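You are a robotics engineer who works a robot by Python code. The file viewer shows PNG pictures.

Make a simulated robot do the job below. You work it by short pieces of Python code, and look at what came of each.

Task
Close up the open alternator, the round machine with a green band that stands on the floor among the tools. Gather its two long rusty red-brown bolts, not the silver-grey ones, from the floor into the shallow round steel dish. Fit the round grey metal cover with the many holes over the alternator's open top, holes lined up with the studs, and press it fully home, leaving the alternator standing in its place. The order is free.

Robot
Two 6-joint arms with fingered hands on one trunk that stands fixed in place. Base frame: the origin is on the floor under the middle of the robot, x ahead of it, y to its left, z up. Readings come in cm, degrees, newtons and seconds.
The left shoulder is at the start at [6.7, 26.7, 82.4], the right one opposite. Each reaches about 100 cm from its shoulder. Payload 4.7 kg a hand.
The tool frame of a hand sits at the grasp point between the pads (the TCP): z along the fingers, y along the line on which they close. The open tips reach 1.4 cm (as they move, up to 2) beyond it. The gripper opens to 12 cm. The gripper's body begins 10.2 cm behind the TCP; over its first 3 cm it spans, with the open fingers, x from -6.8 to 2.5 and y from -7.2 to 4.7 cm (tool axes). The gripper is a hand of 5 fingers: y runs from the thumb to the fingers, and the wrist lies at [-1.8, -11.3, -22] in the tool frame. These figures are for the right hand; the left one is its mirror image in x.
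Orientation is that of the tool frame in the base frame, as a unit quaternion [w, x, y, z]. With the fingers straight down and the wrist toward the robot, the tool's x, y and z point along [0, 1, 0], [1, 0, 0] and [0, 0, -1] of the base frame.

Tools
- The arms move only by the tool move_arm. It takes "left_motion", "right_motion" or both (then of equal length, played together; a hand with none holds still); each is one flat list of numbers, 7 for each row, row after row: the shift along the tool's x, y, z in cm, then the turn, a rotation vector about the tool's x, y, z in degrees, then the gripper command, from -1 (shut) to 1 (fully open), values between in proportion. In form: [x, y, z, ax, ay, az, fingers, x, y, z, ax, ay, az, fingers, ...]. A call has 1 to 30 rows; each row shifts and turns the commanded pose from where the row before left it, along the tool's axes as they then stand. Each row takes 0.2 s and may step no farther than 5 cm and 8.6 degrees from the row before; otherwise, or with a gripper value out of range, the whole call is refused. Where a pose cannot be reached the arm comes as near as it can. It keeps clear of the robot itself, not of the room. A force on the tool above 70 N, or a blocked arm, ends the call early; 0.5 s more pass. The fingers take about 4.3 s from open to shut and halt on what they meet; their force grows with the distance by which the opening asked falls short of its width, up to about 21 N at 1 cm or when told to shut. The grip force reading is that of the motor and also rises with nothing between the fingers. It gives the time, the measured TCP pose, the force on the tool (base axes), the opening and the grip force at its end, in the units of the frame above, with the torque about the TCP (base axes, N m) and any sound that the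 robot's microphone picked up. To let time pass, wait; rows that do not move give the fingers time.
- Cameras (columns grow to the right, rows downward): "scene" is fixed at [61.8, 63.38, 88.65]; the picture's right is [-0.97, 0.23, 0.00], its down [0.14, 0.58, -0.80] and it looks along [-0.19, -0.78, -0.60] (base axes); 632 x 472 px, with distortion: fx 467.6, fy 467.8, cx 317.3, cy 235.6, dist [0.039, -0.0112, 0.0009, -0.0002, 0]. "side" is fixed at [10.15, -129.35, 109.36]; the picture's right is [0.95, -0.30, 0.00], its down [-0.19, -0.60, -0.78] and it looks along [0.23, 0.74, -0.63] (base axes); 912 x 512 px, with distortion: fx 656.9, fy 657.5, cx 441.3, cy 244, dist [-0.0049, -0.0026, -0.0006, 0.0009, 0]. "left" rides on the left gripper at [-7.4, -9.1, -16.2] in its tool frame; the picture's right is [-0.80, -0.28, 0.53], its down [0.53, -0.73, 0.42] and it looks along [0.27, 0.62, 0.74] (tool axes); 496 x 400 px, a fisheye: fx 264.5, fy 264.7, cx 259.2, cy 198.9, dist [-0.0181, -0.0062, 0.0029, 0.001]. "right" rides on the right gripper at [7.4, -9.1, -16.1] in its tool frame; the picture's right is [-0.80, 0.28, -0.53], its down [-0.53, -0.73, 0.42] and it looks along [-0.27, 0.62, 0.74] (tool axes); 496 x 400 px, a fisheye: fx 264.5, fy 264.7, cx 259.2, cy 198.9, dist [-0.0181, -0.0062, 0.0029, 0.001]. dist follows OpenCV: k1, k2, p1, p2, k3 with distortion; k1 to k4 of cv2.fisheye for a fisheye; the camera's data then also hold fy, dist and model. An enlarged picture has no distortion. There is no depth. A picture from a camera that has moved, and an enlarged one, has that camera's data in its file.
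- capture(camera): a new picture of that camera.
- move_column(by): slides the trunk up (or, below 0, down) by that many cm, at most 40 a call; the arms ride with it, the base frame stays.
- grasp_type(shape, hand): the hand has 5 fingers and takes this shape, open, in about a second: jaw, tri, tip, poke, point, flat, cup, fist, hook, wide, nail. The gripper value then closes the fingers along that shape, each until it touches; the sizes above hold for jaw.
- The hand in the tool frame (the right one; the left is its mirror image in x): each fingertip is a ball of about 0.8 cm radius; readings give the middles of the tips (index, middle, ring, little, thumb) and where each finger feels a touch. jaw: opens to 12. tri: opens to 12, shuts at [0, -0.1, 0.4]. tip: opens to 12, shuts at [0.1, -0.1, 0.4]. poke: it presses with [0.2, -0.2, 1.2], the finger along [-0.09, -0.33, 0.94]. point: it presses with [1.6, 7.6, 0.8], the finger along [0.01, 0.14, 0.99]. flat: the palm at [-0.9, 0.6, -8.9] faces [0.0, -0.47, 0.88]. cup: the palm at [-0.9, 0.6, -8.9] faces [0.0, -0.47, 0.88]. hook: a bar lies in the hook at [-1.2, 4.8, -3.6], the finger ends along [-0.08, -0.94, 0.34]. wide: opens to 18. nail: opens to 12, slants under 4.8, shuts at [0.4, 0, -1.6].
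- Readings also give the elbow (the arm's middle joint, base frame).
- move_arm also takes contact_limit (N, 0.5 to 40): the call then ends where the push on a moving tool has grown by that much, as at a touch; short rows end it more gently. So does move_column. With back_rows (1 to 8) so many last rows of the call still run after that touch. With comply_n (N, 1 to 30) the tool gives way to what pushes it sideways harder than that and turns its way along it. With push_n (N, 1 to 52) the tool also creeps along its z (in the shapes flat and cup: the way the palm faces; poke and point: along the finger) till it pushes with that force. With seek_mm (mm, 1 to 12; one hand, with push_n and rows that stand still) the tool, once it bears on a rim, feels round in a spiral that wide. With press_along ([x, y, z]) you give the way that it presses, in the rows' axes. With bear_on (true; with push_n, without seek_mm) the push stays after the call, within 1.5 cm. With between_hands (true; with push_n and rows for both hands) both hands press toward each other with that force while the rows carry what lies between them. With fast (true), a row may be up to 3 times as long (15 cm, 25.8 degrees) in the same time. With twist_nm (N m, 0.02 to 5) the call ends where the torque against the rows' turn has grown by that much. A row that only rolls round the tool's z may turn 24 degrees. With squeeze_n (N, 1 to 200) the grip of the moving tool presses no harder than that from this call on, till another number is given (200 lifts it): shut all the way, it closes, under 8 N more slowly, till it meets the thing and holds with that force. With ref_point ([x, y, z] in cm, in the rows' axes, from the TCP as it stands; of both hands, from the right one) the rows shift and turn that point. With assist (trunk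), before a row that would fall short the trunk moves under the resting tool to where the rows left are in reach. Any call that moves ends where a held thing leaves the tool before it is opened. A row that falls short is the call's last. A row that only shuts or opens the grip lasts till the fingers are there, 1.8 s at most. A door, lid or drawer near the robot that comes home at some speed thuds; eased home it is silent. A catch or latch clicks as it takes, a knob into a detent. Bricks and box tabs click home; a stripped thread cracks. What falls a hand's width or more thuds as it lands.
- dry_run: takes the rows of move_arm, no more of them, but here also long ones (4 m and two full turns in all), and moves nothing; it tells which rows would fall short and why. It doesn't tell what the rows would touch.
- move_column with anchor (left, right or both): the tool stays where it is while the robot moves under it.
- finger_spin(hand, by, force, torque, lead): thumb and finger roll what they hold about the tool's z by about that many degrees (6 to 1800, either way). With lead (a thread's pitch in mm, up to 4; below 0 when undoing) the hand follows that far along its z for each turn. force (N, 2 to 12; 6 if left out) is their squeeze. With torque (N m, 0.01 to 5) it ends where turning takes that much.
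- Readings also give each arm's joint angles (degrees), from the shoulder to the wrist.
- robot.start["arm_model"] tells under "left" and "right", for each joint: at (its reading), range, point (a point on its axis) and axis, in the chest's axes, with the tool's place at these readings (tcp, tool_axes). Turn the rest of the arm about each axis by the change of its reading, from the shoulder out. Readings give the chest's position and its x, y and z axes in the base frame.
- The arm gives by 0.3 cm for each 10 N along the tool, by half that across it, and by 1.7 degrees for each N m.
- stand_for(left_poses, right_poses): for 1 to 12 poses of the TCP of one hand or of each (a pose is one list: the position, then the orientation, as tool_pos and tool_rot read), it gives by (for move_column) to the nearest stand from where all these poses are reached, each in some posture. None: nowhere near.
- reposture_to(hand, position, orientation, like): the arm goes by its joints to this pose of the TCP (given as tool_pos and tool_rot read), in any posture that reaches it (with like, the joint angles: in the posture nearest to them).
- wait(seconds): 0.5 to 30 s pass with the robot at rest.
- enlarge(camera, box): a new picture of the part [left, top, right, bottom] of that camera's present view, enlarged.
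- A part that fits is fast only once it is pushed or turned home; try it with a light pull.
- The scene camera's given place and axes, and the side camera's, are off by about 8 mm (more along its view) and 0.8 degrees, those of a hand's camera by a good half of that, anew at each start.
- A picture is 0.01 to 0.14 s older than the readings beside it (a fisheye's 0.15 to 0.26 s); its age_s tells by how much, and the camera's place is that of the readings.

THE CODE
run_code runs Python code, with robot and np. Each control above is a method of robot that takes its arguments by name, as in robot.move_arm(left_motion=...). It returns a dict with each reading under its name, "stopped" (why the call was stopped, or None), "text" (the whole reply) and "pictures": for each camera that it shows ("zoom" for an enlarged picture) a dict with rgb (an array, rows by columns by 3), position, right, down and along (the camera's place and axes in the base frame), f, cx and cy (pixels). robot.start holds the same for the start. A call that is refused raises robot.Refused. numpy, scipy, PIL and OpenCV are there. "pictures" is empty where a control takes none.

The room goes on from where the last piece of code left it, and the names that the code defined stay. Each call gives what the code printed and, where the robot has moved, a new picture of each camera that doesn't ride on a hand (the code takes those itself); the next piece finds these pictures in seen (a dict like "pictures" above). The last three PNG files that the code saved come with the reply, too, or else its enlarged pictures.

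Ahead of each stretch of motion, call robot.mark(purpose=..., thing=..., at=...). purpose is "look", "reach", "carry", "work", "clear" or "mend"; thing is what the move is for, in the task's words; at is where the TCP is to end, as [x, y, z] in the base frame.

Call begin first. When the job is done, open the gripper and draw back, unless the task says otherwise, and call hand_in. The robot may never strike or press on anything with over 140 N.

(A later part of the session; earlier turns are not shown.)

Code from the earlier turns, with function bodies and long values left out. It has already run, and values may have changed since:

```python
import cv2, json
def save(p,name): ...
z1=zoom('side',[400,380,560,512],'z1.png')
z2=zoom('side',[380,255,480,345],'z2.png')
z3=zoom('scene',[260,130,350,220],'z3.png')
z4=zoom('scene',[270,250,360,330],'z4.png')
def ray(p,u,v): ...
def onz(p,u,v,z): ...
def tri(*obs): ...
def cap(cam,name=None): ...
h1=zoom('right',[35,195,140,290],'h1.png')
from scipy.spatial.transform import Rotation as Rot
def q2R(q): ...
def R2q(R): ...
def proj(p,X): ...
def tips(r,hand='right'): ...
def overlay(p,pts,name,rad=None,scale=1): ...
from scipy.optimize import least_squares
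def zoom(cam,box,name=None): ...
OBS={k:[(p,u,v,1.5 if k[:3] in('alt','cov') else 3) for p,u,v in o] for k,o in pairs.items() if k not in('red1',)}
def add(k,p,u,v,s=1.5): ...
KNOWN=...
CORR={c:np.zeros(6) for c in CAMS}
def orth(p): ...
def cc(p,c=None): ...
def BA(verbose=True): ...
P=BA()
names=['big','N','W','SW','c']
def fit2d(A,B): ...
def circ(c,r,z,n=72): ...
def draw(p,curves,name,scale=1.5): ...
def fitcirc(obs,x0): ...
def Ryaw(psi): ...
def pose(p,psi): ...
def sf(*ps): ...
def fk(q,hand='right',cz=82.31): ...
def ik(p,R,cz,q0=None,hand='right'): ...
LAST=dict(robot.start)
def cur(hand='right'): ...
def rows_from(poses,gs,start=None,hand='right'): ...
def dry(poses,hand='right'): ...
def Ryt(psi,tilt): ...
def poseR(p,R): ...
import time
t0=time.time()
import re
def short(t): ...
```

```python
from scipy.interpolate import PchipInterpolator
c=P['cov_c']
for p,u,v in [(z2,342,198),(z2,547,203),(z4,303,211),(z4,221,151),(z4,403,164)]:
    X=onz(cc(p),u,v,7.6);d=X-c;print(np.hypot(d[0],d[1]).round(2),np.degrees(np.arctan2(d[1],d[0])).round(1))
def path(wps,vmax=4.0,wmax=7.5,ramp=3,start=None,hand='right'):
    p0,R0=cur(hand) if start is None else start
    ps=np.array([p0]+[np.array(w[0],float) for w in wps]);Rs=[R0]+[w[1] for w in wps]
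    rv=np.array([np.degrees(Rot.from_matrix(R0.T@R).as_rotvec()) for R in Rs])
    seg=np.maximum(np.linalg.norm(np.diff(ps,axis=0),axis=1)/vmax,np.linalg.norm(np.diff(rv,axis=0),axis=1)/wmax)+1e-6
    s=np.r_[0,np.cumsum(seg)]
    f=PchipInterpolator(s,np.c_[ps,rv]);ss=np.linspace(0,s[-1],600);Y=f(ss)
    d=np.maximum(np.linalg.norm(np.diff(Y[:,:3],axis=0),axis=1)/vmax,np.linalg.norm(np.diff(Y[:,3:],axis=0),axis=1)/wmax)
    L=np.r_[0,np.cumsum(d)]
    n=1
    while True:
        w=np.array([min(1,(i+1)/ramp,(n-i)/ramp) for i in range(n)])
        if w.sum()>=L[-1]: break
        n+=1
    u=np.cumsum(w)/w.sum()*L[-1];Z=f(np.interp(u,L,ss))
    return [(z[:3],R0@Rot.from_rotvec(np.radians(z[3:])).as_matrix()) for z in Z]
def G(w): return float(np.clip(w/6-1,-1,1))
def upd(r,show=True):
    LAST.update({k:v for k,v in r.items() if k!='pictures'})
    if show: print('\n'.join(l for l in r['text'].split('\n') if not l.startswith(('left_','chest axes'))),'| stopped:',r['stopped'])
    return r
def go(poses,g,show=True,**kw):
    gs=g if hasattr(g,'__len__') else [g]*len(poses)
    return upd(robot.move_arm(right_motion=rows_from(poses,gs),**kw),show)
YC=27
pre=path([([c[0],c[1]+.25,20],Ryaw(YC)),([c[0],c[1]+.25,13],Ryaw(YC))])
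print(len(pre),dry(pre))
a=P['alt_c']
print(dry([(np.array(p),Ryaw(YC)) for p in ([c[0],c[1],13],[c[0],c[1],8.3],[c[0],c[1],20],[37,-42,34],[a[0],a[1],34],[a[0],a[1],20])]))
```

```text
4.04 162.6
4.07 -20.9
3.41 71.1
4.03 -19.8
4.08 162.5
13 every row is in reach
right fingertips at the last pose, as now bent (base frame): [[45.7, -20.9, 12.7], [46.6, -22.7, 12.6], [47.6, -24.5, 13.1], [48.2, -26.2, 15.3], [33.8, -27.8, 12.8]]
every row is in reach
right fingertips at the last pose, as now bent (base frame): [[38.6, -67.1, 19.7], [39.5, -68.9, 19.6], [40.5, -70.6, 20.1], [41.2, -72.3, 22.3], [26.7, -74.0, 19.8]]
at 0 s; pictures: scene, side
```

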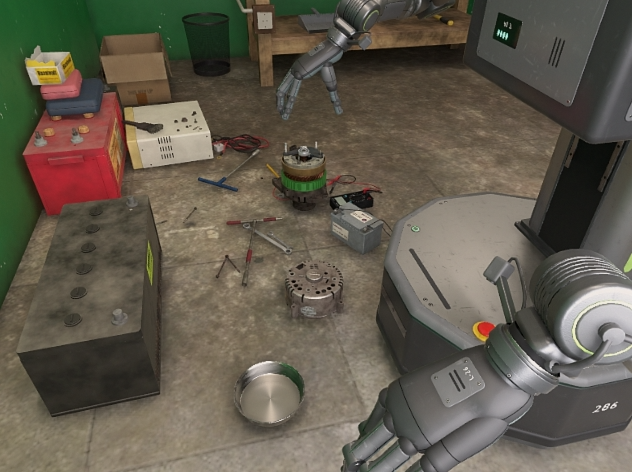

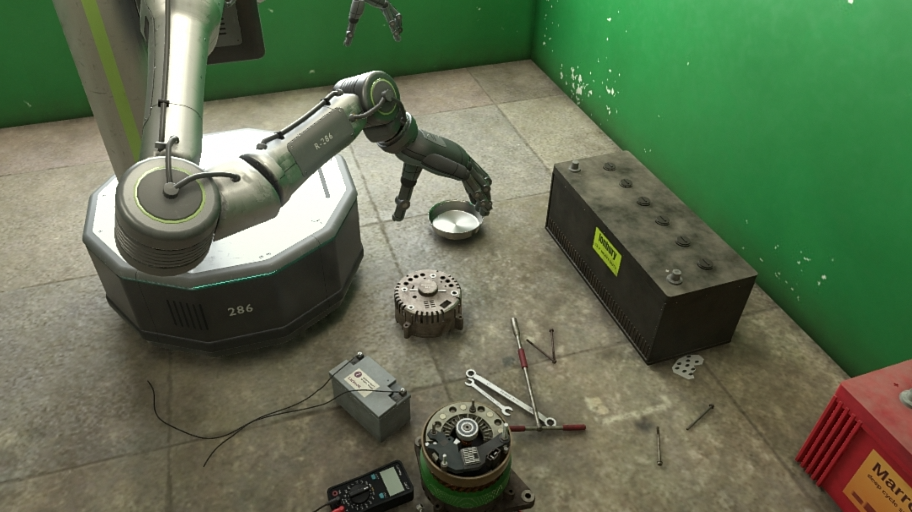

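```python
YC=26;RC=Ryaw(YC)
gc=c+RC[:,0]*0.25
robot.mark(purpose='reach',thing='round grey metal cover',at=[float(gc[0]),float(gc[1]),8.9])
upd(robot.grasp_type(shape='tri',hand='right'))
r=go(path([([gc[0],gc[1],20],RC),([gc[0],gc[1],13],RC)]),G(6.3))
def zat(cam,X,half,name=None):
    p=cap(cam);p['cam']=cam;q=cc(p)
    Xc=np.array([q['right'],q['down'],q['along']])@(np.array(X,float)-q['position'])
    K=np.array([[p['f'],0,p['cx']],[0,p['fy'],p['cy']],[0,0,1.]])
    if p['model']=='fisheye': u=cv2.fisheye.projectPoints(Xc.reshape(1,1,3),np.zeros(3),np.zeros(3),K,np.array(p['dist'],float)[:4])[0].ravel()
    else: u=cv2.projectPoints(Xc.reshape(1,3),np.zeros(3),np.zeros(3),K,np.array(p['dist'],float))[0].ravel()
    h=half*p['f']/np.linalg.norm(Xc);H,W=p['rgb'].shape[:2]
    return zoom(cam,[max(0,u[0]-h),max(0,u[1]-h),min(W,u[0]+h),min(H,u[1]+h)],name)
k1=zat('right',c-[0,0,1],9,'a.png');k2=zat('scene',c+[0,0,1],9,'b.png');k3=zat('side',c+[0,0,1],9,'c.png')
T1=tips(r);print(T1)
```

```text
t: 0.9
right_tool_pos: [36.45, -44.39, 44.63]
right_tool_rot: [0.0, 0.707, 0.707, 0.0]
right_contact_force: [0.6, 0.9, 0.5]
right_ft_torque: [-0.04, 0.0, 0.05]
right_grip_width: 11.85
right_grip_force: 0.1
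right_shape: tri
right_fingertips: [[0.94, 6.83, 0.48], [-1.04, 6.82, 0.46], [-3.04, -0.92, -6.38], [-4.51, -0.95, -6.69], [0.09, -6.92, 0.21]]
right_joint angles: [-22.1, 66.2, 0.0, 143.3, 34.3, -66.8, 45.6]
right_elbow: [-1.51, -65.54, 66.09]
trunk travel left (down, up): [-30.0, 64.0]
chest position: [0.21, 0.02, 82.31] | stopped: None
t: 4.2
right_tool_pos: [39.76, -24.6, 12.97]
right_tool_rot: [-0.001, 0.531, 0.847, -0.003]
right_contact_force: [-0.1, -0.9, 0.1]
right_ft_torque: [-0.01, 0.0, 0.0]
right_grip_width: 6.32
right_grip_force: 0.1
right_shape: tri
right_fingertips: [[0.94, 4.07, 0.48], [-0.99, 3.98, 0.55], [-2.97, -0.84, -6.58], [-4.25, -1.0, -7.44], [0.07, -4.12, 0.43]]
right_joint angles: [-15.9, 2.9, 0.0, 101.4, 24.7, -55.2, -37.4]
right_elbow: [-1.78, -28.54, 40.42]
right joints allow a turn about the tool's z of: [30.0, -120.0]
trunk travel left (down, up): [-30.0, 64.0]
chest position: [0.12, 0.02, 82.32] | stopped: None
[[ 43.01 -21.98  12.46]
 [ 43.77 -23.76  12.4 ]
 [ 40.33 -27.61  19.56]
 [ 40.75 -28.83  20.42]
 [ 36.02 -26.33  12.57]]
at 4 s; pictures: scene, side, a.png, b.png, c.png
```

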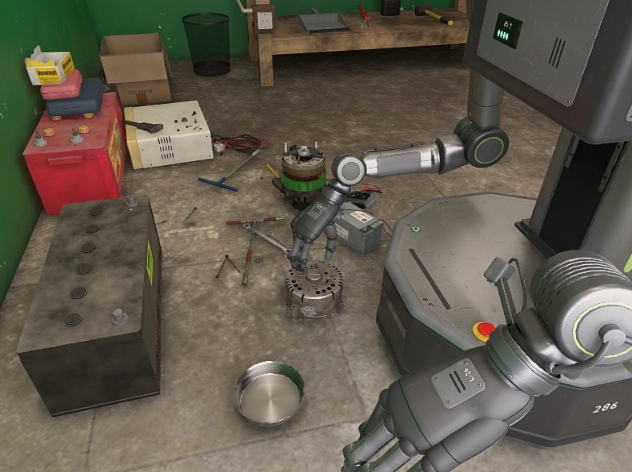

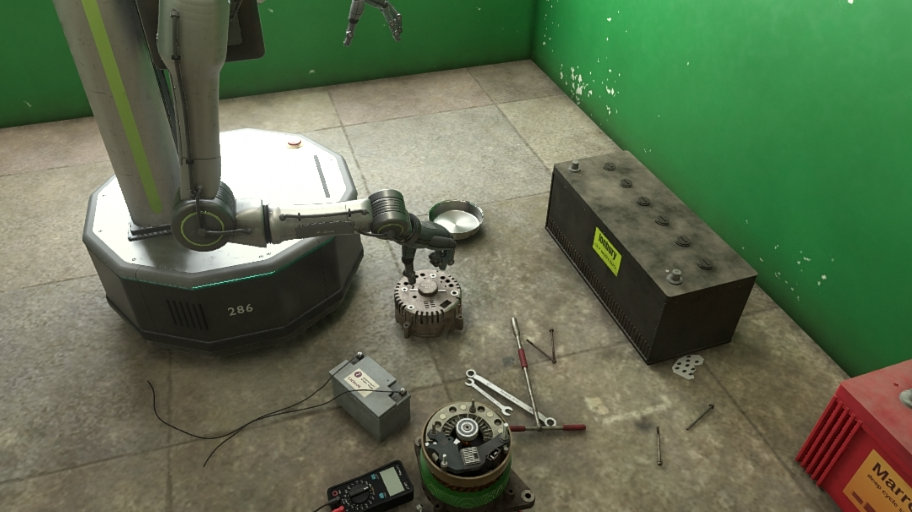

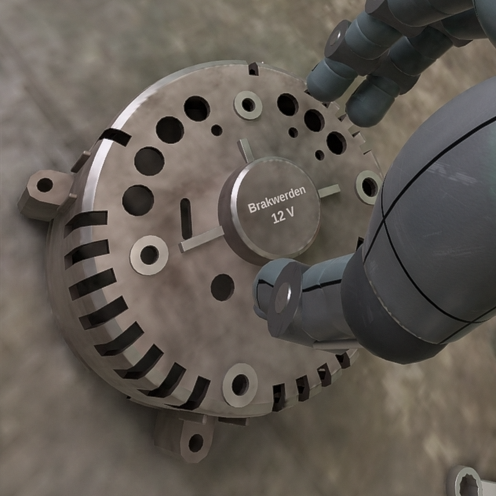

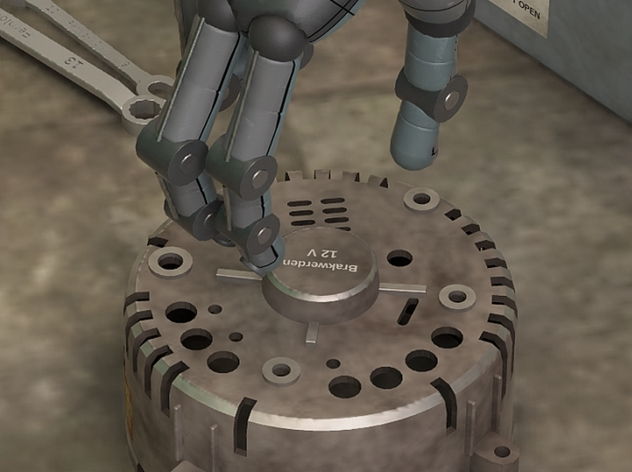

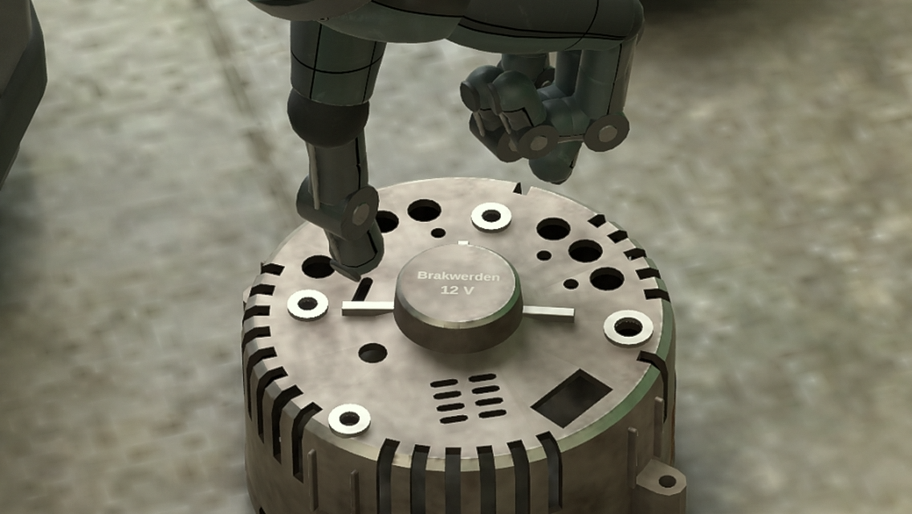

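```python
add('cov_big',k1,369,186.5,2);add('cov_N',k1,248,104.5);add('cov_W',k1,149,255);add('cov_SW',k1,239.5,385);add('cov_c',k1,278.5,208,2)
add('cov_big',k2,171,261);add('cov_N',k2,281.5,369.5);add('cov_W',k2,457,296);add('cov_SW',k2,421.5,198.5)
add('cov_big',k3,628.5,327);add('cov_N',k3,491,215.5);add('cov_W',k3,307,303.5);add('cov_SW',k3,349,418.5)
KNOWN+=[(k1,324,83,T1[0],4),(k1,363,110,T1[1],4),(k2,412,148,T1[4],3),(k3,360,250,T1[4],4),(k3,551,161,T1[1],4)]
P=BA()
overlay(cc(k1),T1,'a.png',0.8);overlay(cc(k2),T1,'b.png',0.8)
cap('right','c.png');
```

```text
cost 17.70985150370335 110 {'scene': array([ 0.6 , -0.1 , -1.15, -0.15, -0.43,  0.69]), 'side': array([0.01, 0.19, 0.14, 0.33, 0.01, 0.2 ]), 'right': array([ 0.16, -0.53, -0.44,  0.42, -0.43,  0.22]), 'left': array([ 0.15,  0.15, -0.34,  0.1 , -0.24, -0.14])}
alt_big [ 38.36 -73.67  22.96] [0.1  0.13 0.09]
alt_N [ 35.43 -66.63  21.48] [0.09 0.12 0.09]
alt_W [ 27.96 -69.23  21.54] [0.09 0.12 0.09]
alt_SW [ 27.82 -75.16  21.57] [0.1  0.13 0.1 ]
alt_c [ 32.95 -70.97  21.06] [0.09 0.12 0.09]
cov_big [ 45.33 -27.64   7.51] [0.07 0.08 0.07]
cov_N [ 42.43 -20.66   7.52] [0.07 0.08 0.07]
cov_W [ 34.9  -23.19   7.54] [0.07 0.08 0.08]
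cov_SW [ 34.79 -29.17   7.54] [0.07 0.08 0.07]
cov_c [ 39.9  -25.03   8.79] [0.07 0.09 0.08]
b1_head [ 61.57 -47.47   0.59] [0.12 0.13 0.11]
b1_tip [ 58.46 -39.64   0.31] [0.11 0.12 0.05]
b2_head [ 64.81 -38.77   0.61] [0.12 0.12 0.07]
b2_thr [ 62.52 -44.86   0.47] [0.13 0.14 0.11]
sock [ 57.78 -33.33   1.05] [0.11 0.12 0.12]
g1head [ 69.78 -75.78   0.59] [0.16 0.18 0.08]
g1tip [ 73.91 -68.42   0.31] [0.16 0.17 0.06]
g2tip [ 79.16 -70.6    0.29] [0.17 0.18 0.06]
dish [56.21  3.94  1.33] [0.1 0.1 0.1]
r13 [ 43.22 -45.4    0.94] [0.09 0.1  0.08]
r14 [ 54.02 -61.57   0.93] [0.11 0.13 0.08]
at 4 s; pictures: a.png, b.png, c.png
```

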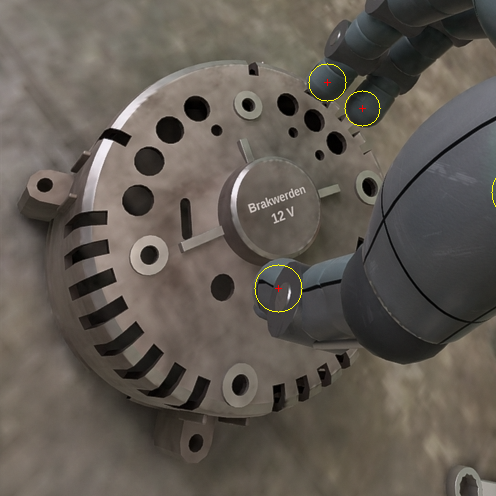

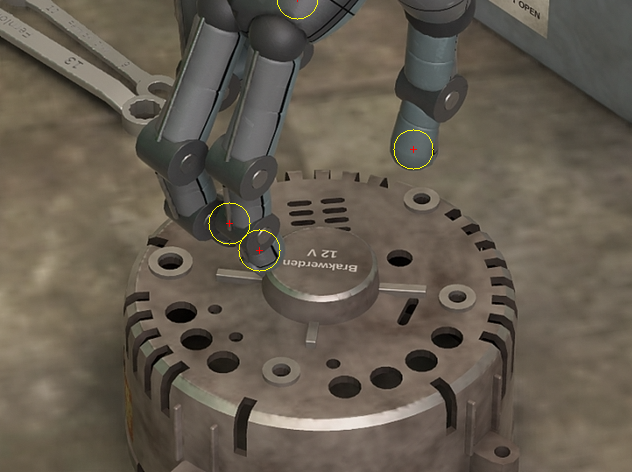

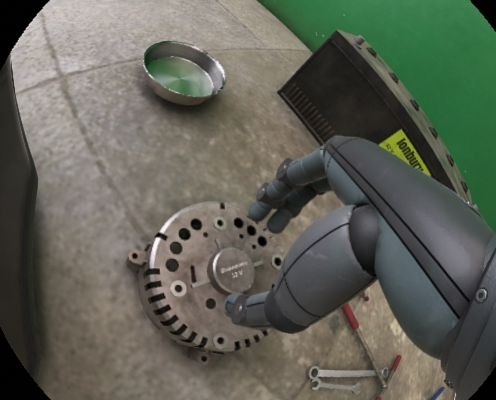

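```python
c=P['cov_c'];gc=c-RC[:,1]*0.04
robot.mark(purpose='reach',thing='round grey metal cover',at=[float(gc[0]),float(gc[1]),8.8])
ps=[(np.array([gc[0],gc[1],z]),RC) for z in (12,10.8,9.8,9.3,9.05,8.9,8.78)]
r=go(ps,G(5.6),contact_limit=4)
print(tips(r))
p,R=cur()
r=go([(p,R)]*2,-1)
print(tips(r))
k1=zat('right',c-[0,0,1],9,'a.png');k2=zat('scene',c+[0,0,0],9,'b.png');k3=zat('side',c+[0,0,0],9,'c.png')
```

```text
t: 6.5
right_tool_pos: [39.98, -25.02, 8.93]
right_tool_rot: [0.002, 0.53, 0.848, 0.003]
right_contact_force: [0.4, -0.5, 0.3]
right_ft_torque: [0.02, 0.01, -0.01]
right_grip_width: 5.64
right_grip_force: 0.0
right_shape: tri
right_fingertips: [[0.99, 3.64, 0.35], [-1.06, 3.55, 0.38], [-2.97, -0.84, -6.58], [-4.25, -1.0, -7.44], [-0.03, -3.68, 0.3]]
right_joint angles: [-14.6, 3.6, 0.0, 92.9, 28.2, -48.0, -41.4]
right_elbow: [-0.82, -29.41, 40.31]
right joints allow a turn about the tool's z of: [40.0, -150.0]
trunk travel left (down, up): [-30.0, 64.0]
chest position: [0.12, 0.02, 82.32] | stopped: None
[[ 42.82 -22.53   8.61]
 [ 43.64 -24.42   8.58]
 [ 40.48 -28.08  15.5 ]
 [ 40.89 -29.3   16.36]
 [ 36.69 -26.66   8.6 ]]
t: 8.6
right_tool_pos: [39.93, -24.97, 8.96]
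right_tool_rot: [0.002, 0.53, 0.848, 0.005]
right_contact_force: [-1.4, 2.5, 1.1]
right_mean force: [-0.33, 0.46, 0.4]
right_ft_torque: [0.06, -0.11, 0.04]
right_grip_width: 3.49
right_grip_force: 20.8
right_shape: tri
right_fingertips: [[1.11, 2.57, 0.43], [-1.12, 2.54, 0.41], [-2.9, -0.77, -7.38], [-4.29, -0.83, -8.16], [0.07, -2.69, 0.34]]
right_touch: [[0.83, 2.11, 0.66], [-0.94, 2.12, 0.71], -, -, [-0.13, -2.09, 0.41]]
right_joint angles: [-14.7, 3.6, 0.0, 92.9, 28.5, -47.9, -41.6]
right_elbow: [-1.01, -29.21, 40.23]
right joints allow a turn about the tool's z of: [40.0, -150.0]
trunk travel left (down, up): [-30.0, 64.0]
chest position: [0.11, 0.03, 82.32] | stopped: None
[[ 41.76 -22.84   8.56]
 [ 42.71 -24.86   8.57]
 [ 40.44 -27.96  16.33]
 [ 40.99 -29.24  17.1 ]
 [ 37.48 -26.08   8.59]]
at 9 s; pictures: scene, side, a.png, b.png, c.png
```

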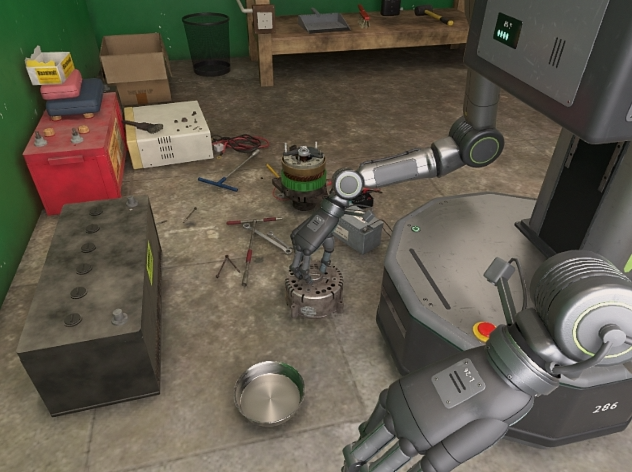

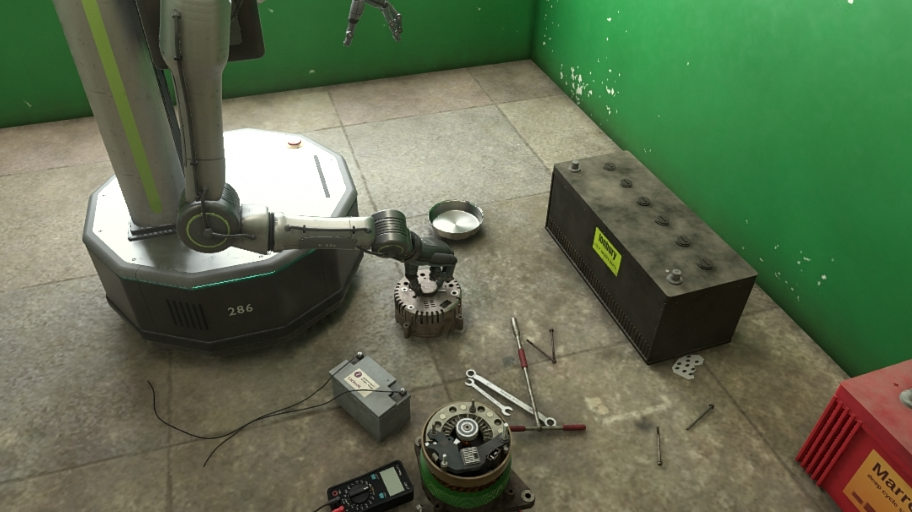

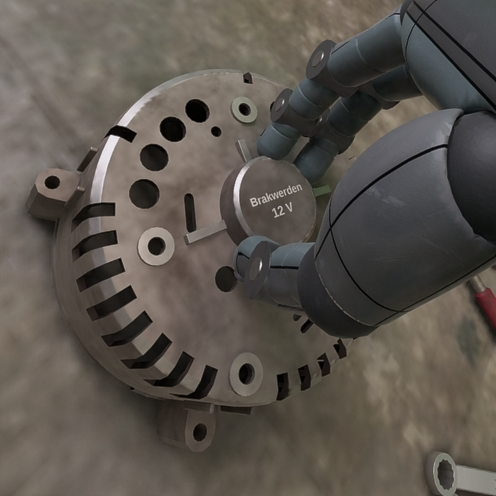

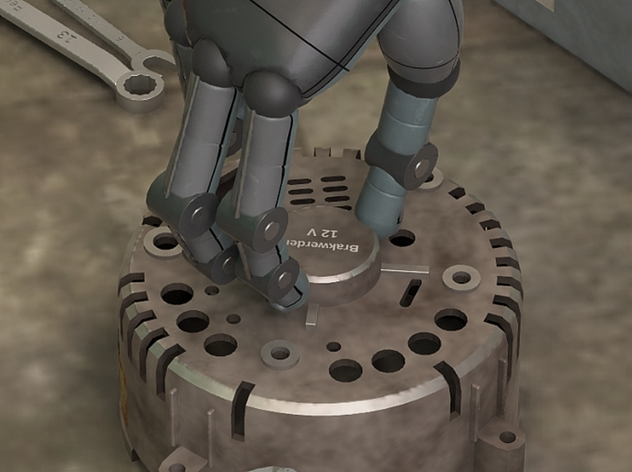

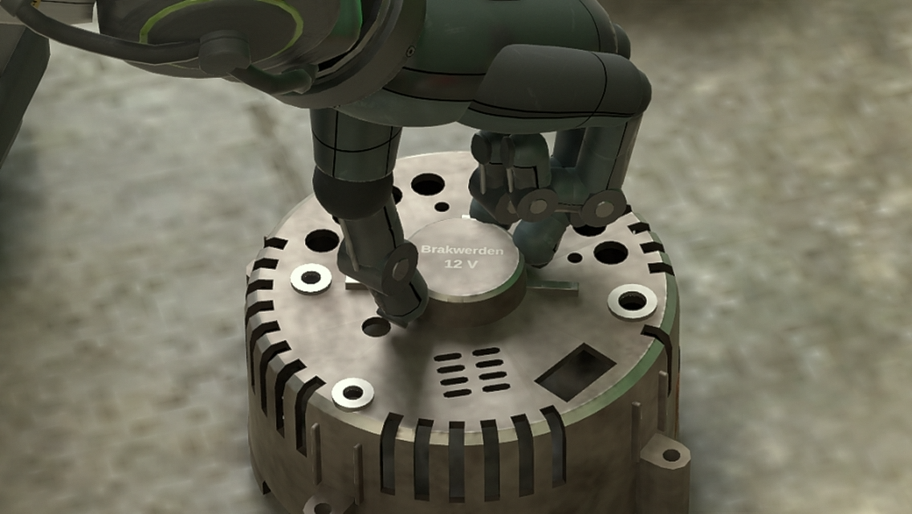

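```python
r=upd(robot.move_arm(right_motion=[0,0,0,0,0,0,-1]+[0,0,0.11,0,0,0,-1]*3,squeeze_n=1.5,contact_limit=10))
print(tips(r))
r=upd(robot.move_arm(right_motion=[0,0,0,0,0,0,-1]*3,squeeze_n=200))
print(tips(r))
k1=zat('right',c-[0,0,1],9,'a.png');k2=zat('scene',c+[0,0,0],9,'b.png');k3=zat('side',c+[0,0,0],9,'c.png')
```

```text
t: 10.0
right_tool_pos: [40.12, -24.99, 8.8]
right_tool_rot: [0.002, 0.53, 0.848, 0.003]
right_contact_force: [-0.4, 0.4, 6.6]
right_ft_torque: [0.0, 0.04, 0.01]
right_grip_width: 3.85
right_grip_force: 1.5
right_shape: tri
right_fingertips: [[1.13, 2.65, 0.53], [-0.98, 2.74, 0.53], [-3.04, -0.83, -7.25], [-4.37, -0.88, -7.91], [0.14, -2.98, 0.35]]
right_touch: [[1.14, 2.35, 0.88], [-0.82, 1.98, 0.54], -, -, [0.18, -2.58, 0.82]]
right_joint angles: [-14.5, 3.6, 0.0, 92.4, 28.3, -47.7, -41.6]
right_elbow: [-1.01, -29.25, 40.14]
right joints allow a turn about the tool's z of: [40.0, -150.0]
trunk travel left (down, up): [-30.0, 64.0]
chest position: [0.1, 0.04, 82.32] | stopped: None
[[ 42.01 -22.81   8.29]
 [ 43.02 -24.67   8.29]
 [ 40.66 -28.11  16.04]
 [ 41.19 -29.33  16.7 ]
 [ 37.38 -26.17   8.43]]
t: 11.0
right_tool_pos: [40.08, -24.96, 8.79]
right_tool_rot: [0.001, 0.53, 0.848, 0.002]
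right_contact_force: [-1.9, 1.0, 7.3]
right_mean force: [-1.14, 1.94, 6.71]
right_ft_torque: [0.01, 0.08, 0.05]
right_grip_width: 3.56
right_grip_force: 21.3
right_shape: tri
right_fingertips: [[1.11, 2.66, 0.46], [-1.19, 2.62, 0.42], [-2.98, -0.61, -7.61], [-4.28, -0.66, -8.16], [0.1, -2.76, 0.32]]
right_touch: [[0.77, 2.19, 0.41], [-1.01, 2.03, 0.46], -, -, [0.15, -2.18, 0.47]]
right_joint angles: [-14.4, 3.5, 0.0, 92.5, 28.2, -47.9, -41.5]
right_elbow: [-1.01, -29.25, 40.14]
right joints allow a turn about the tool's z of: [40.0, -150.0]
trunk travel left (down, up): [-30.0, 64.0]
chest position: [0.09, 0.04, 82.32] | stopped: None
[[ 41.99 -22.8    8.34]
 [ 42.96 -24.88   8.38]
 [ 40.81 -27.92  16.4 ]
 [ 41.33 -29.12  16.95]
 [ 37.56 -26.08   8.46]]
at 11 s; pictures: scene, side, a.png, b.png, c.png
```

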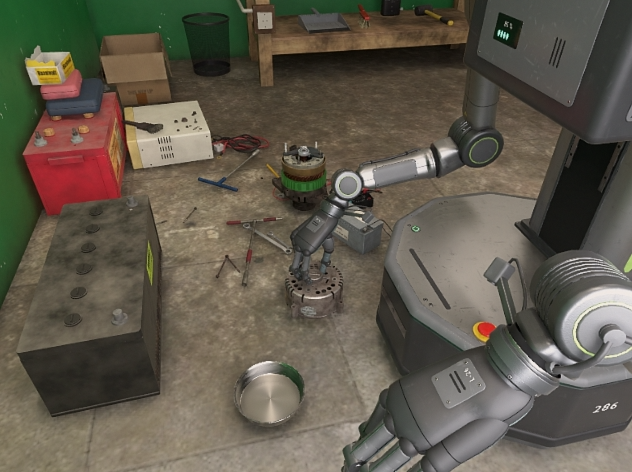

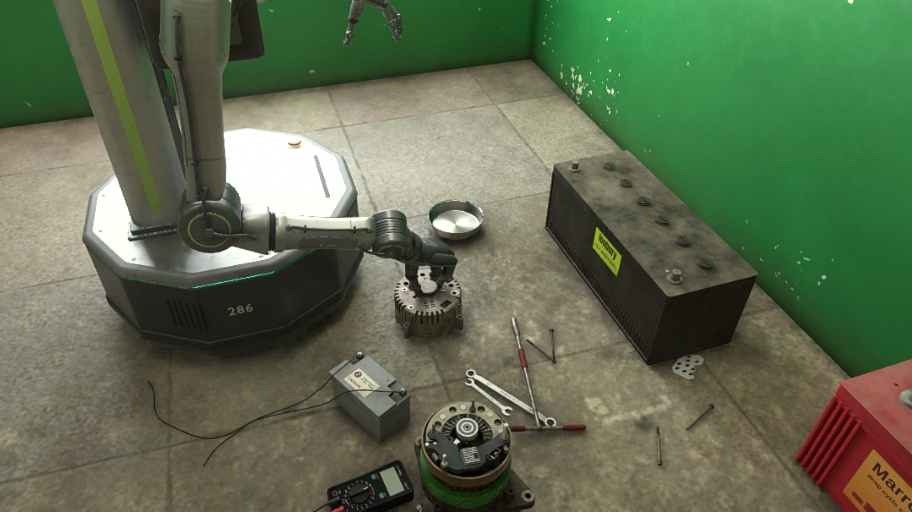

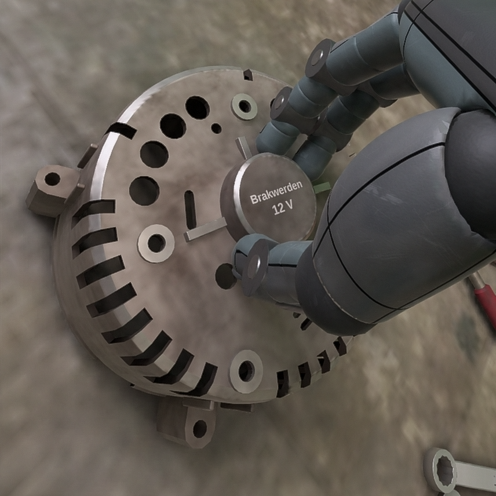

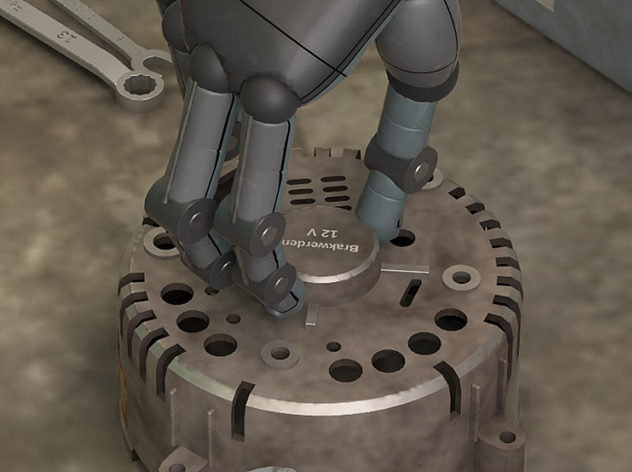

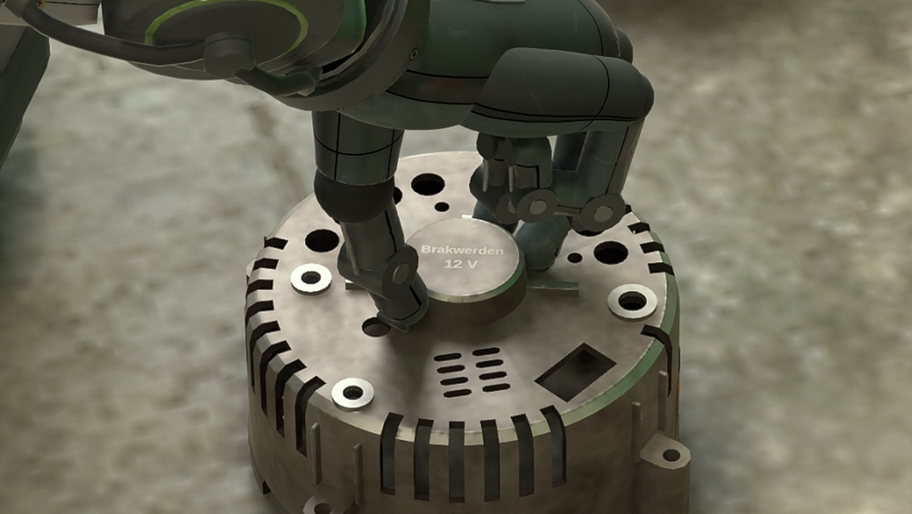

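```python
kg,kg2,kg3=k1,k2,k3;pg,Rg=cur()
a=P['alt_c']
robot.mark(purpose='carry',thing='round grey metal cover',at=[float(a[0]),float(a[1]),22.0])
r=upd(robot.move_arm(right_motion=sum([[0,0,-d,0,0,0,-1] for d in (0.3,0.6,1.0,1.2,0.9)],[])))
p,R=cur();ch=p+R@Rg.T@(c-pg)
k1=zat('right',ch-[0,0,1],9,'a.png');k2=zat('scene',ch-[0,0,3],10,'b.png');k3=zat('side',ch-[0,0,3],10,'c.png')
print([ (k['f'],k['cx'],k['cy']) for k in (kg,k1)])
```

```text
t: 12.5
right_tool_pos: [39.87, -25.2, 12.53]
right_tool_rot: [0.001, 0.531, 0.848, 0.002]
right_contact_force: [0.4, -0.1, -5.3]
right_ft_torque: [0.03, 0.01, 0.02]
right_grip_width: 3.34
right_grip_force: 20.8
right_shape: tri
right_fingertips: [[1.03, 2.47, 0.52], [-1.05, 2.58, 0.56], [-3.0, -0.54, -7.83], [-4.45, -0.57, -8.41], [0.08, -2.63, 0.21]]
right_touch: [[0.75, 2.03, 0.6], [-0.96, 2.13, 0.63], -, -, [-0.01, -1.96, 0.35]]
right_joint angles: [-15.9, 3.9, 0.0, 100.4, 26.3, -53.7, -38.0]
right_elbow: [-1.74, -29.31, 40.54]
right joints allow a turn about the tool's z of: [40.0, -120.0]
trunk travel left (down, up): [-30.0, 64.0]
chest position: [0.15, 0.0, 82.32] | stopped: None
[(453.1, 283.8, 97.8), (451.0, 281.1, 94.5)]
at 12 s; pictures: scene, side, a.png, b.png, c.png
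```

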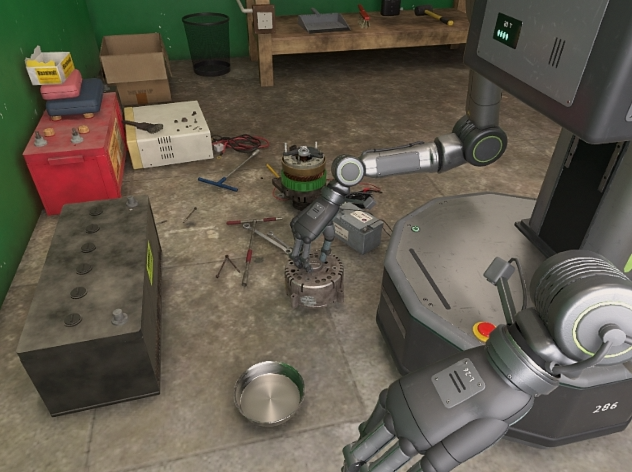

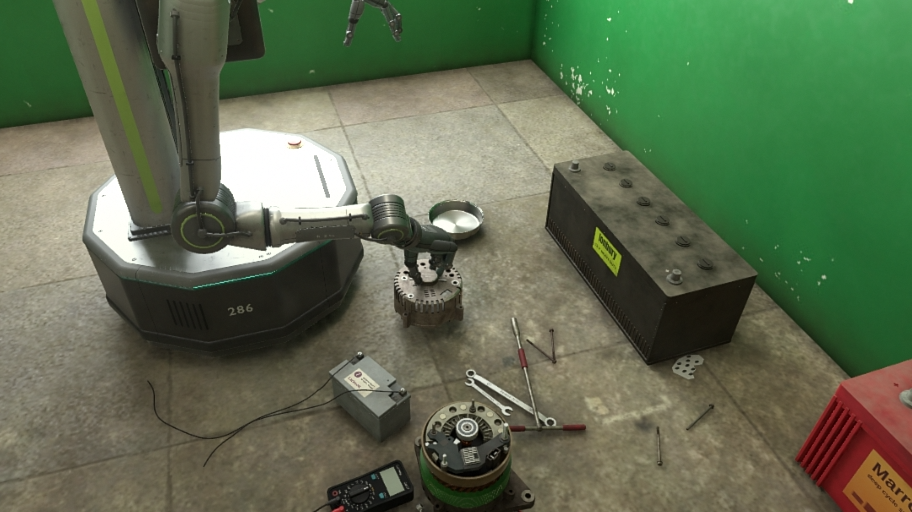

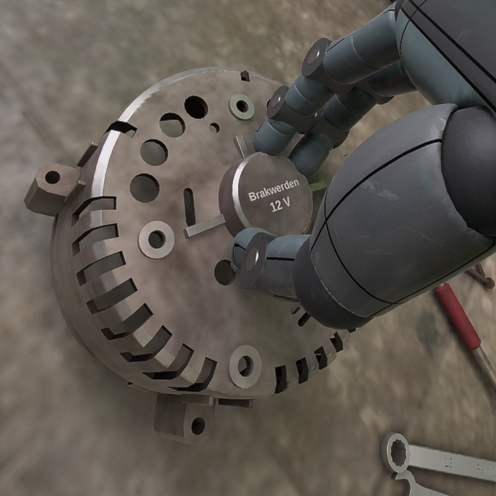

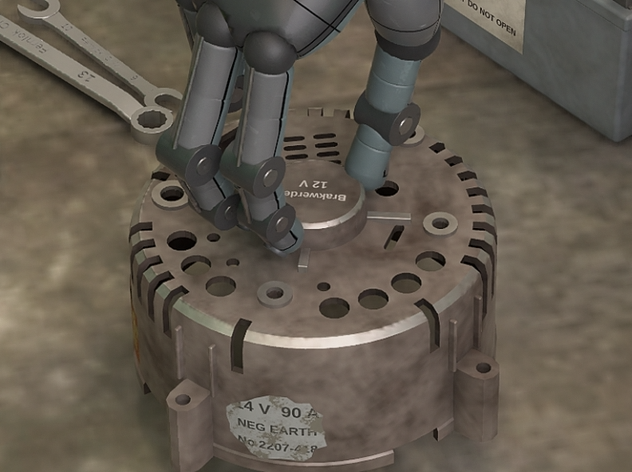

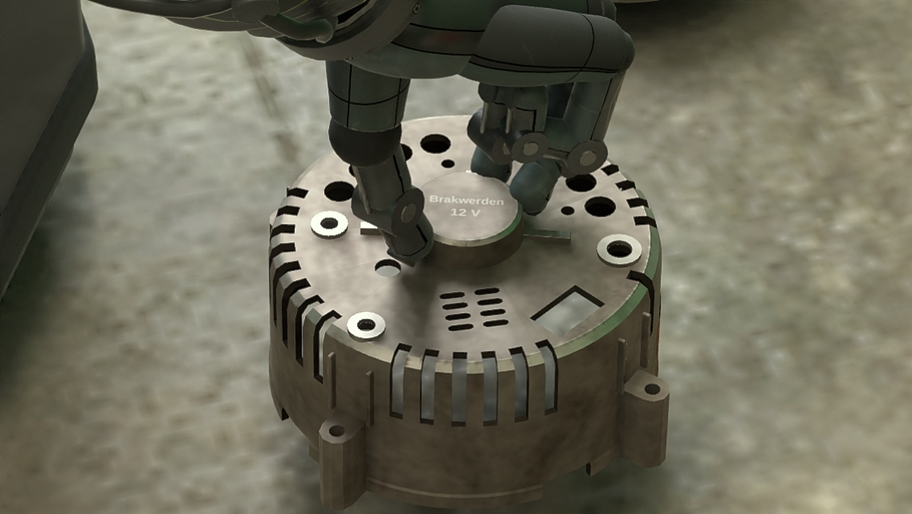

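```python
k0=[o[0] for o in OBS['cov_N'] if o[0]['cam']=='right'][1]
add('lugA',z2,320,401);add('lugA',h1,313,334);add('lugA',k0,196,442.5);add('lugA',kg,199.5,429)
add('lugB',z2,630,353);add('lugB',h1,442,192);add('lugB',kg3,671,455)
add('lugD',z4,470,307);add('lugD',h1,132,235);add('lugD',k0,45,185);add('lugD',kg,52,179.5)
add('cov_N',kg,244.5,106);add('cov_W',kg,156,243);add('cov_SW',kg,246,371)
P=BA(False);c=P['cov_c'];a=P['alt_c']
M={n:P['cov_'+n]-c for n in names}
for n in 'ABD': M[n]=P['lug'+n]-c
M['C']=onz(cc(z4),189,334,np.mean([P['lug'+n][2] for n in 'ABD']))-c
print(c,a,M,CORR)
def covfit(obs,x0):
    qs=[(cc(p),n,u,v) for p,n,u,v in obs]
    def res(x):
        R=Rot.from_rotvec(np.radians(x[3:])).as_matrix()
        return np.concatenate([proj(q,x[:3]+R@M[n])-[u,v] for q,n,u,v in qs])
    s=least_squares(res,np.r_[x0,0,0,0]);print('cover',s.x,'res',s.fun.round(1))
    return s.x[:3],Rot.from_rotvec(np.radians(s.x[3:])).as_matrix()
cp,cR=covfit([(k1,'N',242,106.5),(k1,'W',156,239.5),(k1,'SW',245,367),(k1,'A',198,425),(k1,'D',52.5,177),
 (k2,'big',172,193),(k2,'N',274.5,292.5),(k2,'W',440.5,223),(k2,'C',183,399),(k2,'D',483.5,368),
 (k3,'big',619.5,248.5),(k3,'W',329,223.5),(k3,'SW',366,324.5),(k3,'A',336.5,430.5),(k3,'B',652,389)],ch)
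print(cur()[0])
A=np.array([P['cov_'+n][:2] for n in names]);B=np.array([P['alt_'+n][:2] for n in names]);print(fit2d(A,B),(B-A).mean(0)+c[:2])
```

```text
[ 39.92 -25.06   8.76] [ 32.99 -71.    21.04] {'big': array([ 5.44, -2.61, -1.26]), 'N': array([ 2.55,  4.37, -1.24]), 'W': array([-4.98,  1.83, -1.23]), 'SW': array([-5.09, -4.14, -1.23]), 'c': array([0., 0., 0.]), 'A': array([-6.66, -5.6 , -4.96]), 'B': array([ 5.62, -6.66, -5.01]), 'D': array([-5.57,  6.68, -5.04]), 'C': array([ 6.69,  5.68, -5.  ])} {'scene': array([ 0.71, -0.19, -1.16, -0.12, -0.36,  0.65]), 'side': array([-0.03,  0.16,  0.03,  0.34, -0.02,  0.24]), 'right': array([ 0.01, -0.41, -0.5 ,  0.25, -0.62,  0.28]), 'left': array([ 0.15,  0.14, -0.35,  0.09, -0.24, -0.13])}
cover [ 39.98 -25.33  12.27  -0.28   1.28  -0.38] res [-1.1  0.6 -0.4  0.5 -1.6 -0.9 -0.9  0.2  0.3  1.2  0.3  0.3  0.2 -0.4
 -0.2 -0.4 -0.3 -0.3 -0.6 -0.9  0.   0.6  0.7 -0.7  0.5  0.1  0.4 -0.9
  0.6 -0.5]
[ 39.87 -25.2   12.53]
(np.float64(0.05649895099066502), array([[-0.01, -0.05],
       [-0.03,  0.02],
       [ 0.02, -0.04],
       [-0.01,  0.01],
       [ 0.03,  0.05]])) [ 32.95 -71.05]
at 12 s; pictures: none, as the robot has not moved
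```

```python
AC=np.array([32.96,-71.04])
def tool_for(cpos,cRot=np.eye(3)):
    # tool pose that puts the cover at cpos,cRot, from the last fit (cp,cR at tool pose fp,fR)
    D=cRot@cR.T
    return np.array(cpos,float)+D@(fp-cp),D@fR
fp,fR=cur()
ps=path([tool_for([40,-29,22]),tool_for([38,-46,33]),tool_for([AC[0]+.6,AC[1]+4,34]),tool_for([AC[0],AC[1],32.3])],vmax=3.3,ramp=4)
print(len(ps),dry(ps)[:60])
r=go(ps,-1)
p,R=cur();ch=p+R@fR.T@(cp-fp);print(ch)
k1=zat('right',ch-[0,0,3],11,'a.png');k2=zat('scene',ch-[0,0,8],12,'b.png');k3=zat('side',ch-[0,0,6],11,'c.png')
```

```text
21 every row is in reach
right fingertips at the last pose, as 
t: 17.8
right_tool_pos: [32.98, -70.92, 32.62]
right_tool_rot: [0.008, 0.525, 0.851, 0.011]
right_contact_force: [0.1, 0.4, -5.7]
right_ft_torque: [0.0, 0.03, 0.01]
right_grip_width: 3.34
right_grip_force: 20.6
right_shape: tri
right_fingertips: [[1.03, 2.47, 0.52], [-0.9, 2.6, 0.52], [-3.0, -0.54, -7.83], [-4.45, -0.57, -8.41], [-0.04, -2.63, 0.32]]
right_touch: [[0.87, 2.06, 0.5], [-0.85, 2.13, 0.51], -, -, [-0.03, -1.99, 0.38]]
right_joint angles: [-28.9, 72.1, 0.0, 83.5, 120.2, -38.7, -71.6]
right_elbow: [-3.19, -66.53, 71.09]
right joints allow a turn about the tool's z of: [20.0, -110.0]
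trunk travel left (down, up): [-30.0, 64.0]
chest position: [0.19, -0.12, 82.31] | stopped: None
[ 33.1  -71.05  32.36]
at 18 s; pictures: scene, side, a.png, b.png, c.png
```

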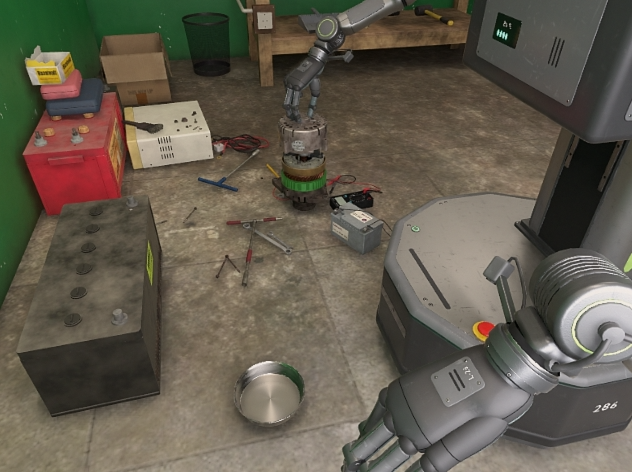

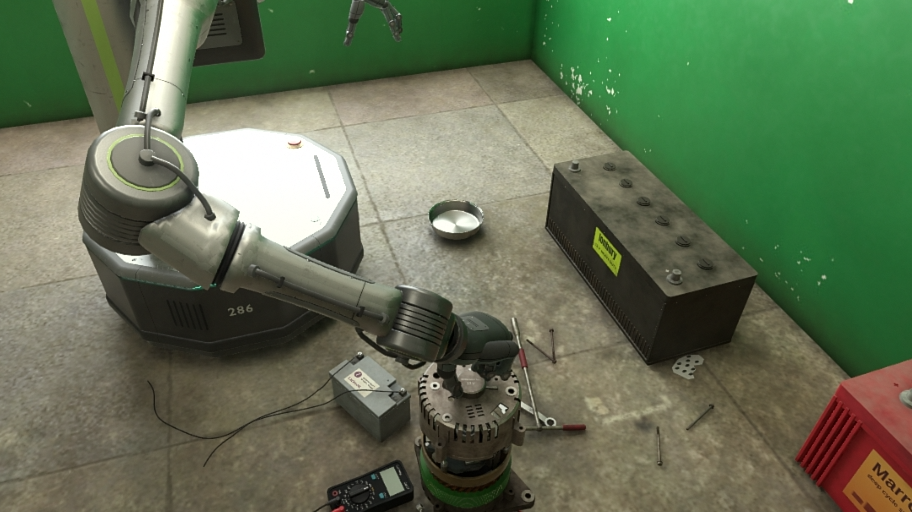

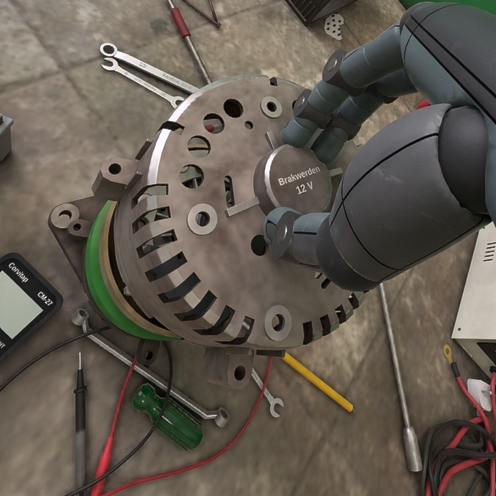

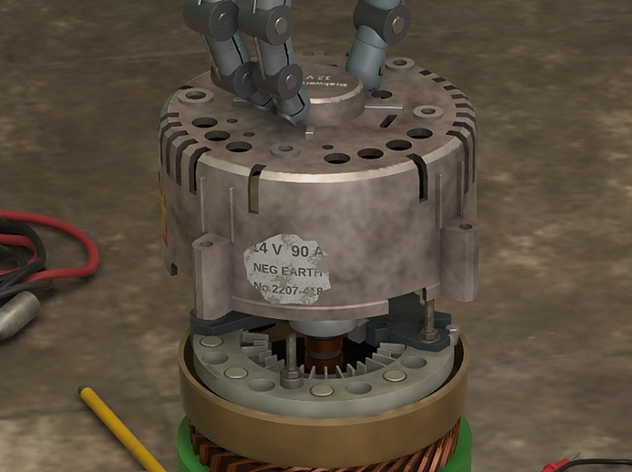

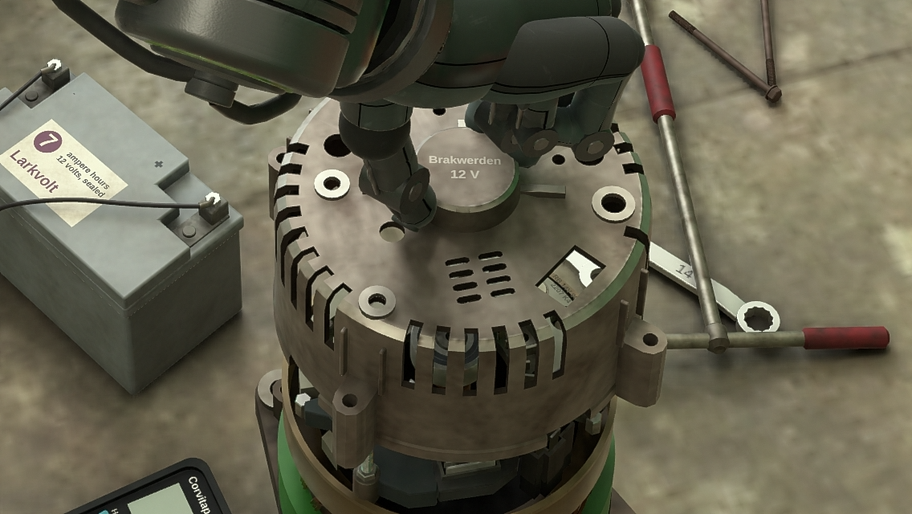

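```python
oh=[(k1,'N',271.5,106.5),(k1,'W',202,218.5),(k1,'SW',278,322),(k1,'A',241,373.5),(k1,'D',115,169)]
of=[(k2,'big',195,95),(k2,'N',285.5,149),(k2,'W',428.5,111),(k2,'SW',400.5,62.5),(k2,'C',206,243.5),(k2,'D',465.5,226.5),
 (k3,'big',613.5,203),(k3,'W',332,183.5),(k3,'SW',377,301),(k3,'A',349.5,400.5),(k3,'B',650.5,339.5)]
covfit(oh,ch);covfit(oh+of,ch);cp,cR=covfit(of,ch);fp,fR=cur()
# alternator's lower lugs
print(tri((cc(z1),290,491),(cc(k1),151,355)), tri((cc(z3),421,350),(cc(k1),63,215)))
for n,p,u,v in [('A',z1,290,491),('B',z1,577,433),('C',z3,223.5,315.5),('D',z3,420,302.5)]:
    print(n,[ (onz(cc(p),u,v,z)[:2]-AC).round(2) for z in (9.6,10.0)],M[n][:2])
draw(z3,[circ(AC,7.3,17.7),circ(AC,7.6,12.9),circ(AC,7.6,10.2)],'a.png',2)
draw(z1,[circ(AC,7.3,17.7),circ(AC,7.6,12.9),circ(AC,7.6,10.2)],'b.png',1.5)
```

```text
cover [ 33.11 -71.13  32.53  -1.12   0.16   0.99] res [-0.4 -0.3  0.1 -0.2  0.2  0.3 -0.3 -0.1  0.3  0.2]
cover [ 33.15 -71.21  32.35  -0.53   0.41   1.02] res [-0.5  1.2  0.6  0.9 -0.5  0.7 -1.3 -0.5  0.6  0.8  1.1  0.4  0.3 -0.6
 -0.4  0.2 -0.7  0.   0.7 -0.  -0.6  0.3  0.3 -0.   0.1 -0.7  0.3 -0.7
  0.4 -0.9  0.5  0.1]
cover [ 33.14 -71.22  32.34  -0.57   0.37   1.02] res [ 1.3  0.2  0.5 -0.6 -0.3  0.3 -0.5  0.   0.8 -0.1 -0.6  0.4  0.2  0.3
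 -0.  -0.2  0.1 -0.3  0.3 -0.4  0.5  0.4]
(array([ 26.28, -76.85,  10.44]), array([0.06, 0.06])) (array([ 27.48, -62.65,   7.71]), array([0.13, 0.13]))
A [array([-6.61, -5.37]), array([-6.67, -5.58])] [-6.66 -5.6 ]
B [array([ 5.75, -6.47]), array([ 5.64, -6.68])] [ 5.62 -6.66]
C [array([6.51, 4.73]), array([6.62, 5.38])] [6.69 5.68]
D [array([-5.89,  5.76]), array([-5.72,  6.41])] [-5.57  6.68]
at 18 s; pictures: a.png, b.png
```

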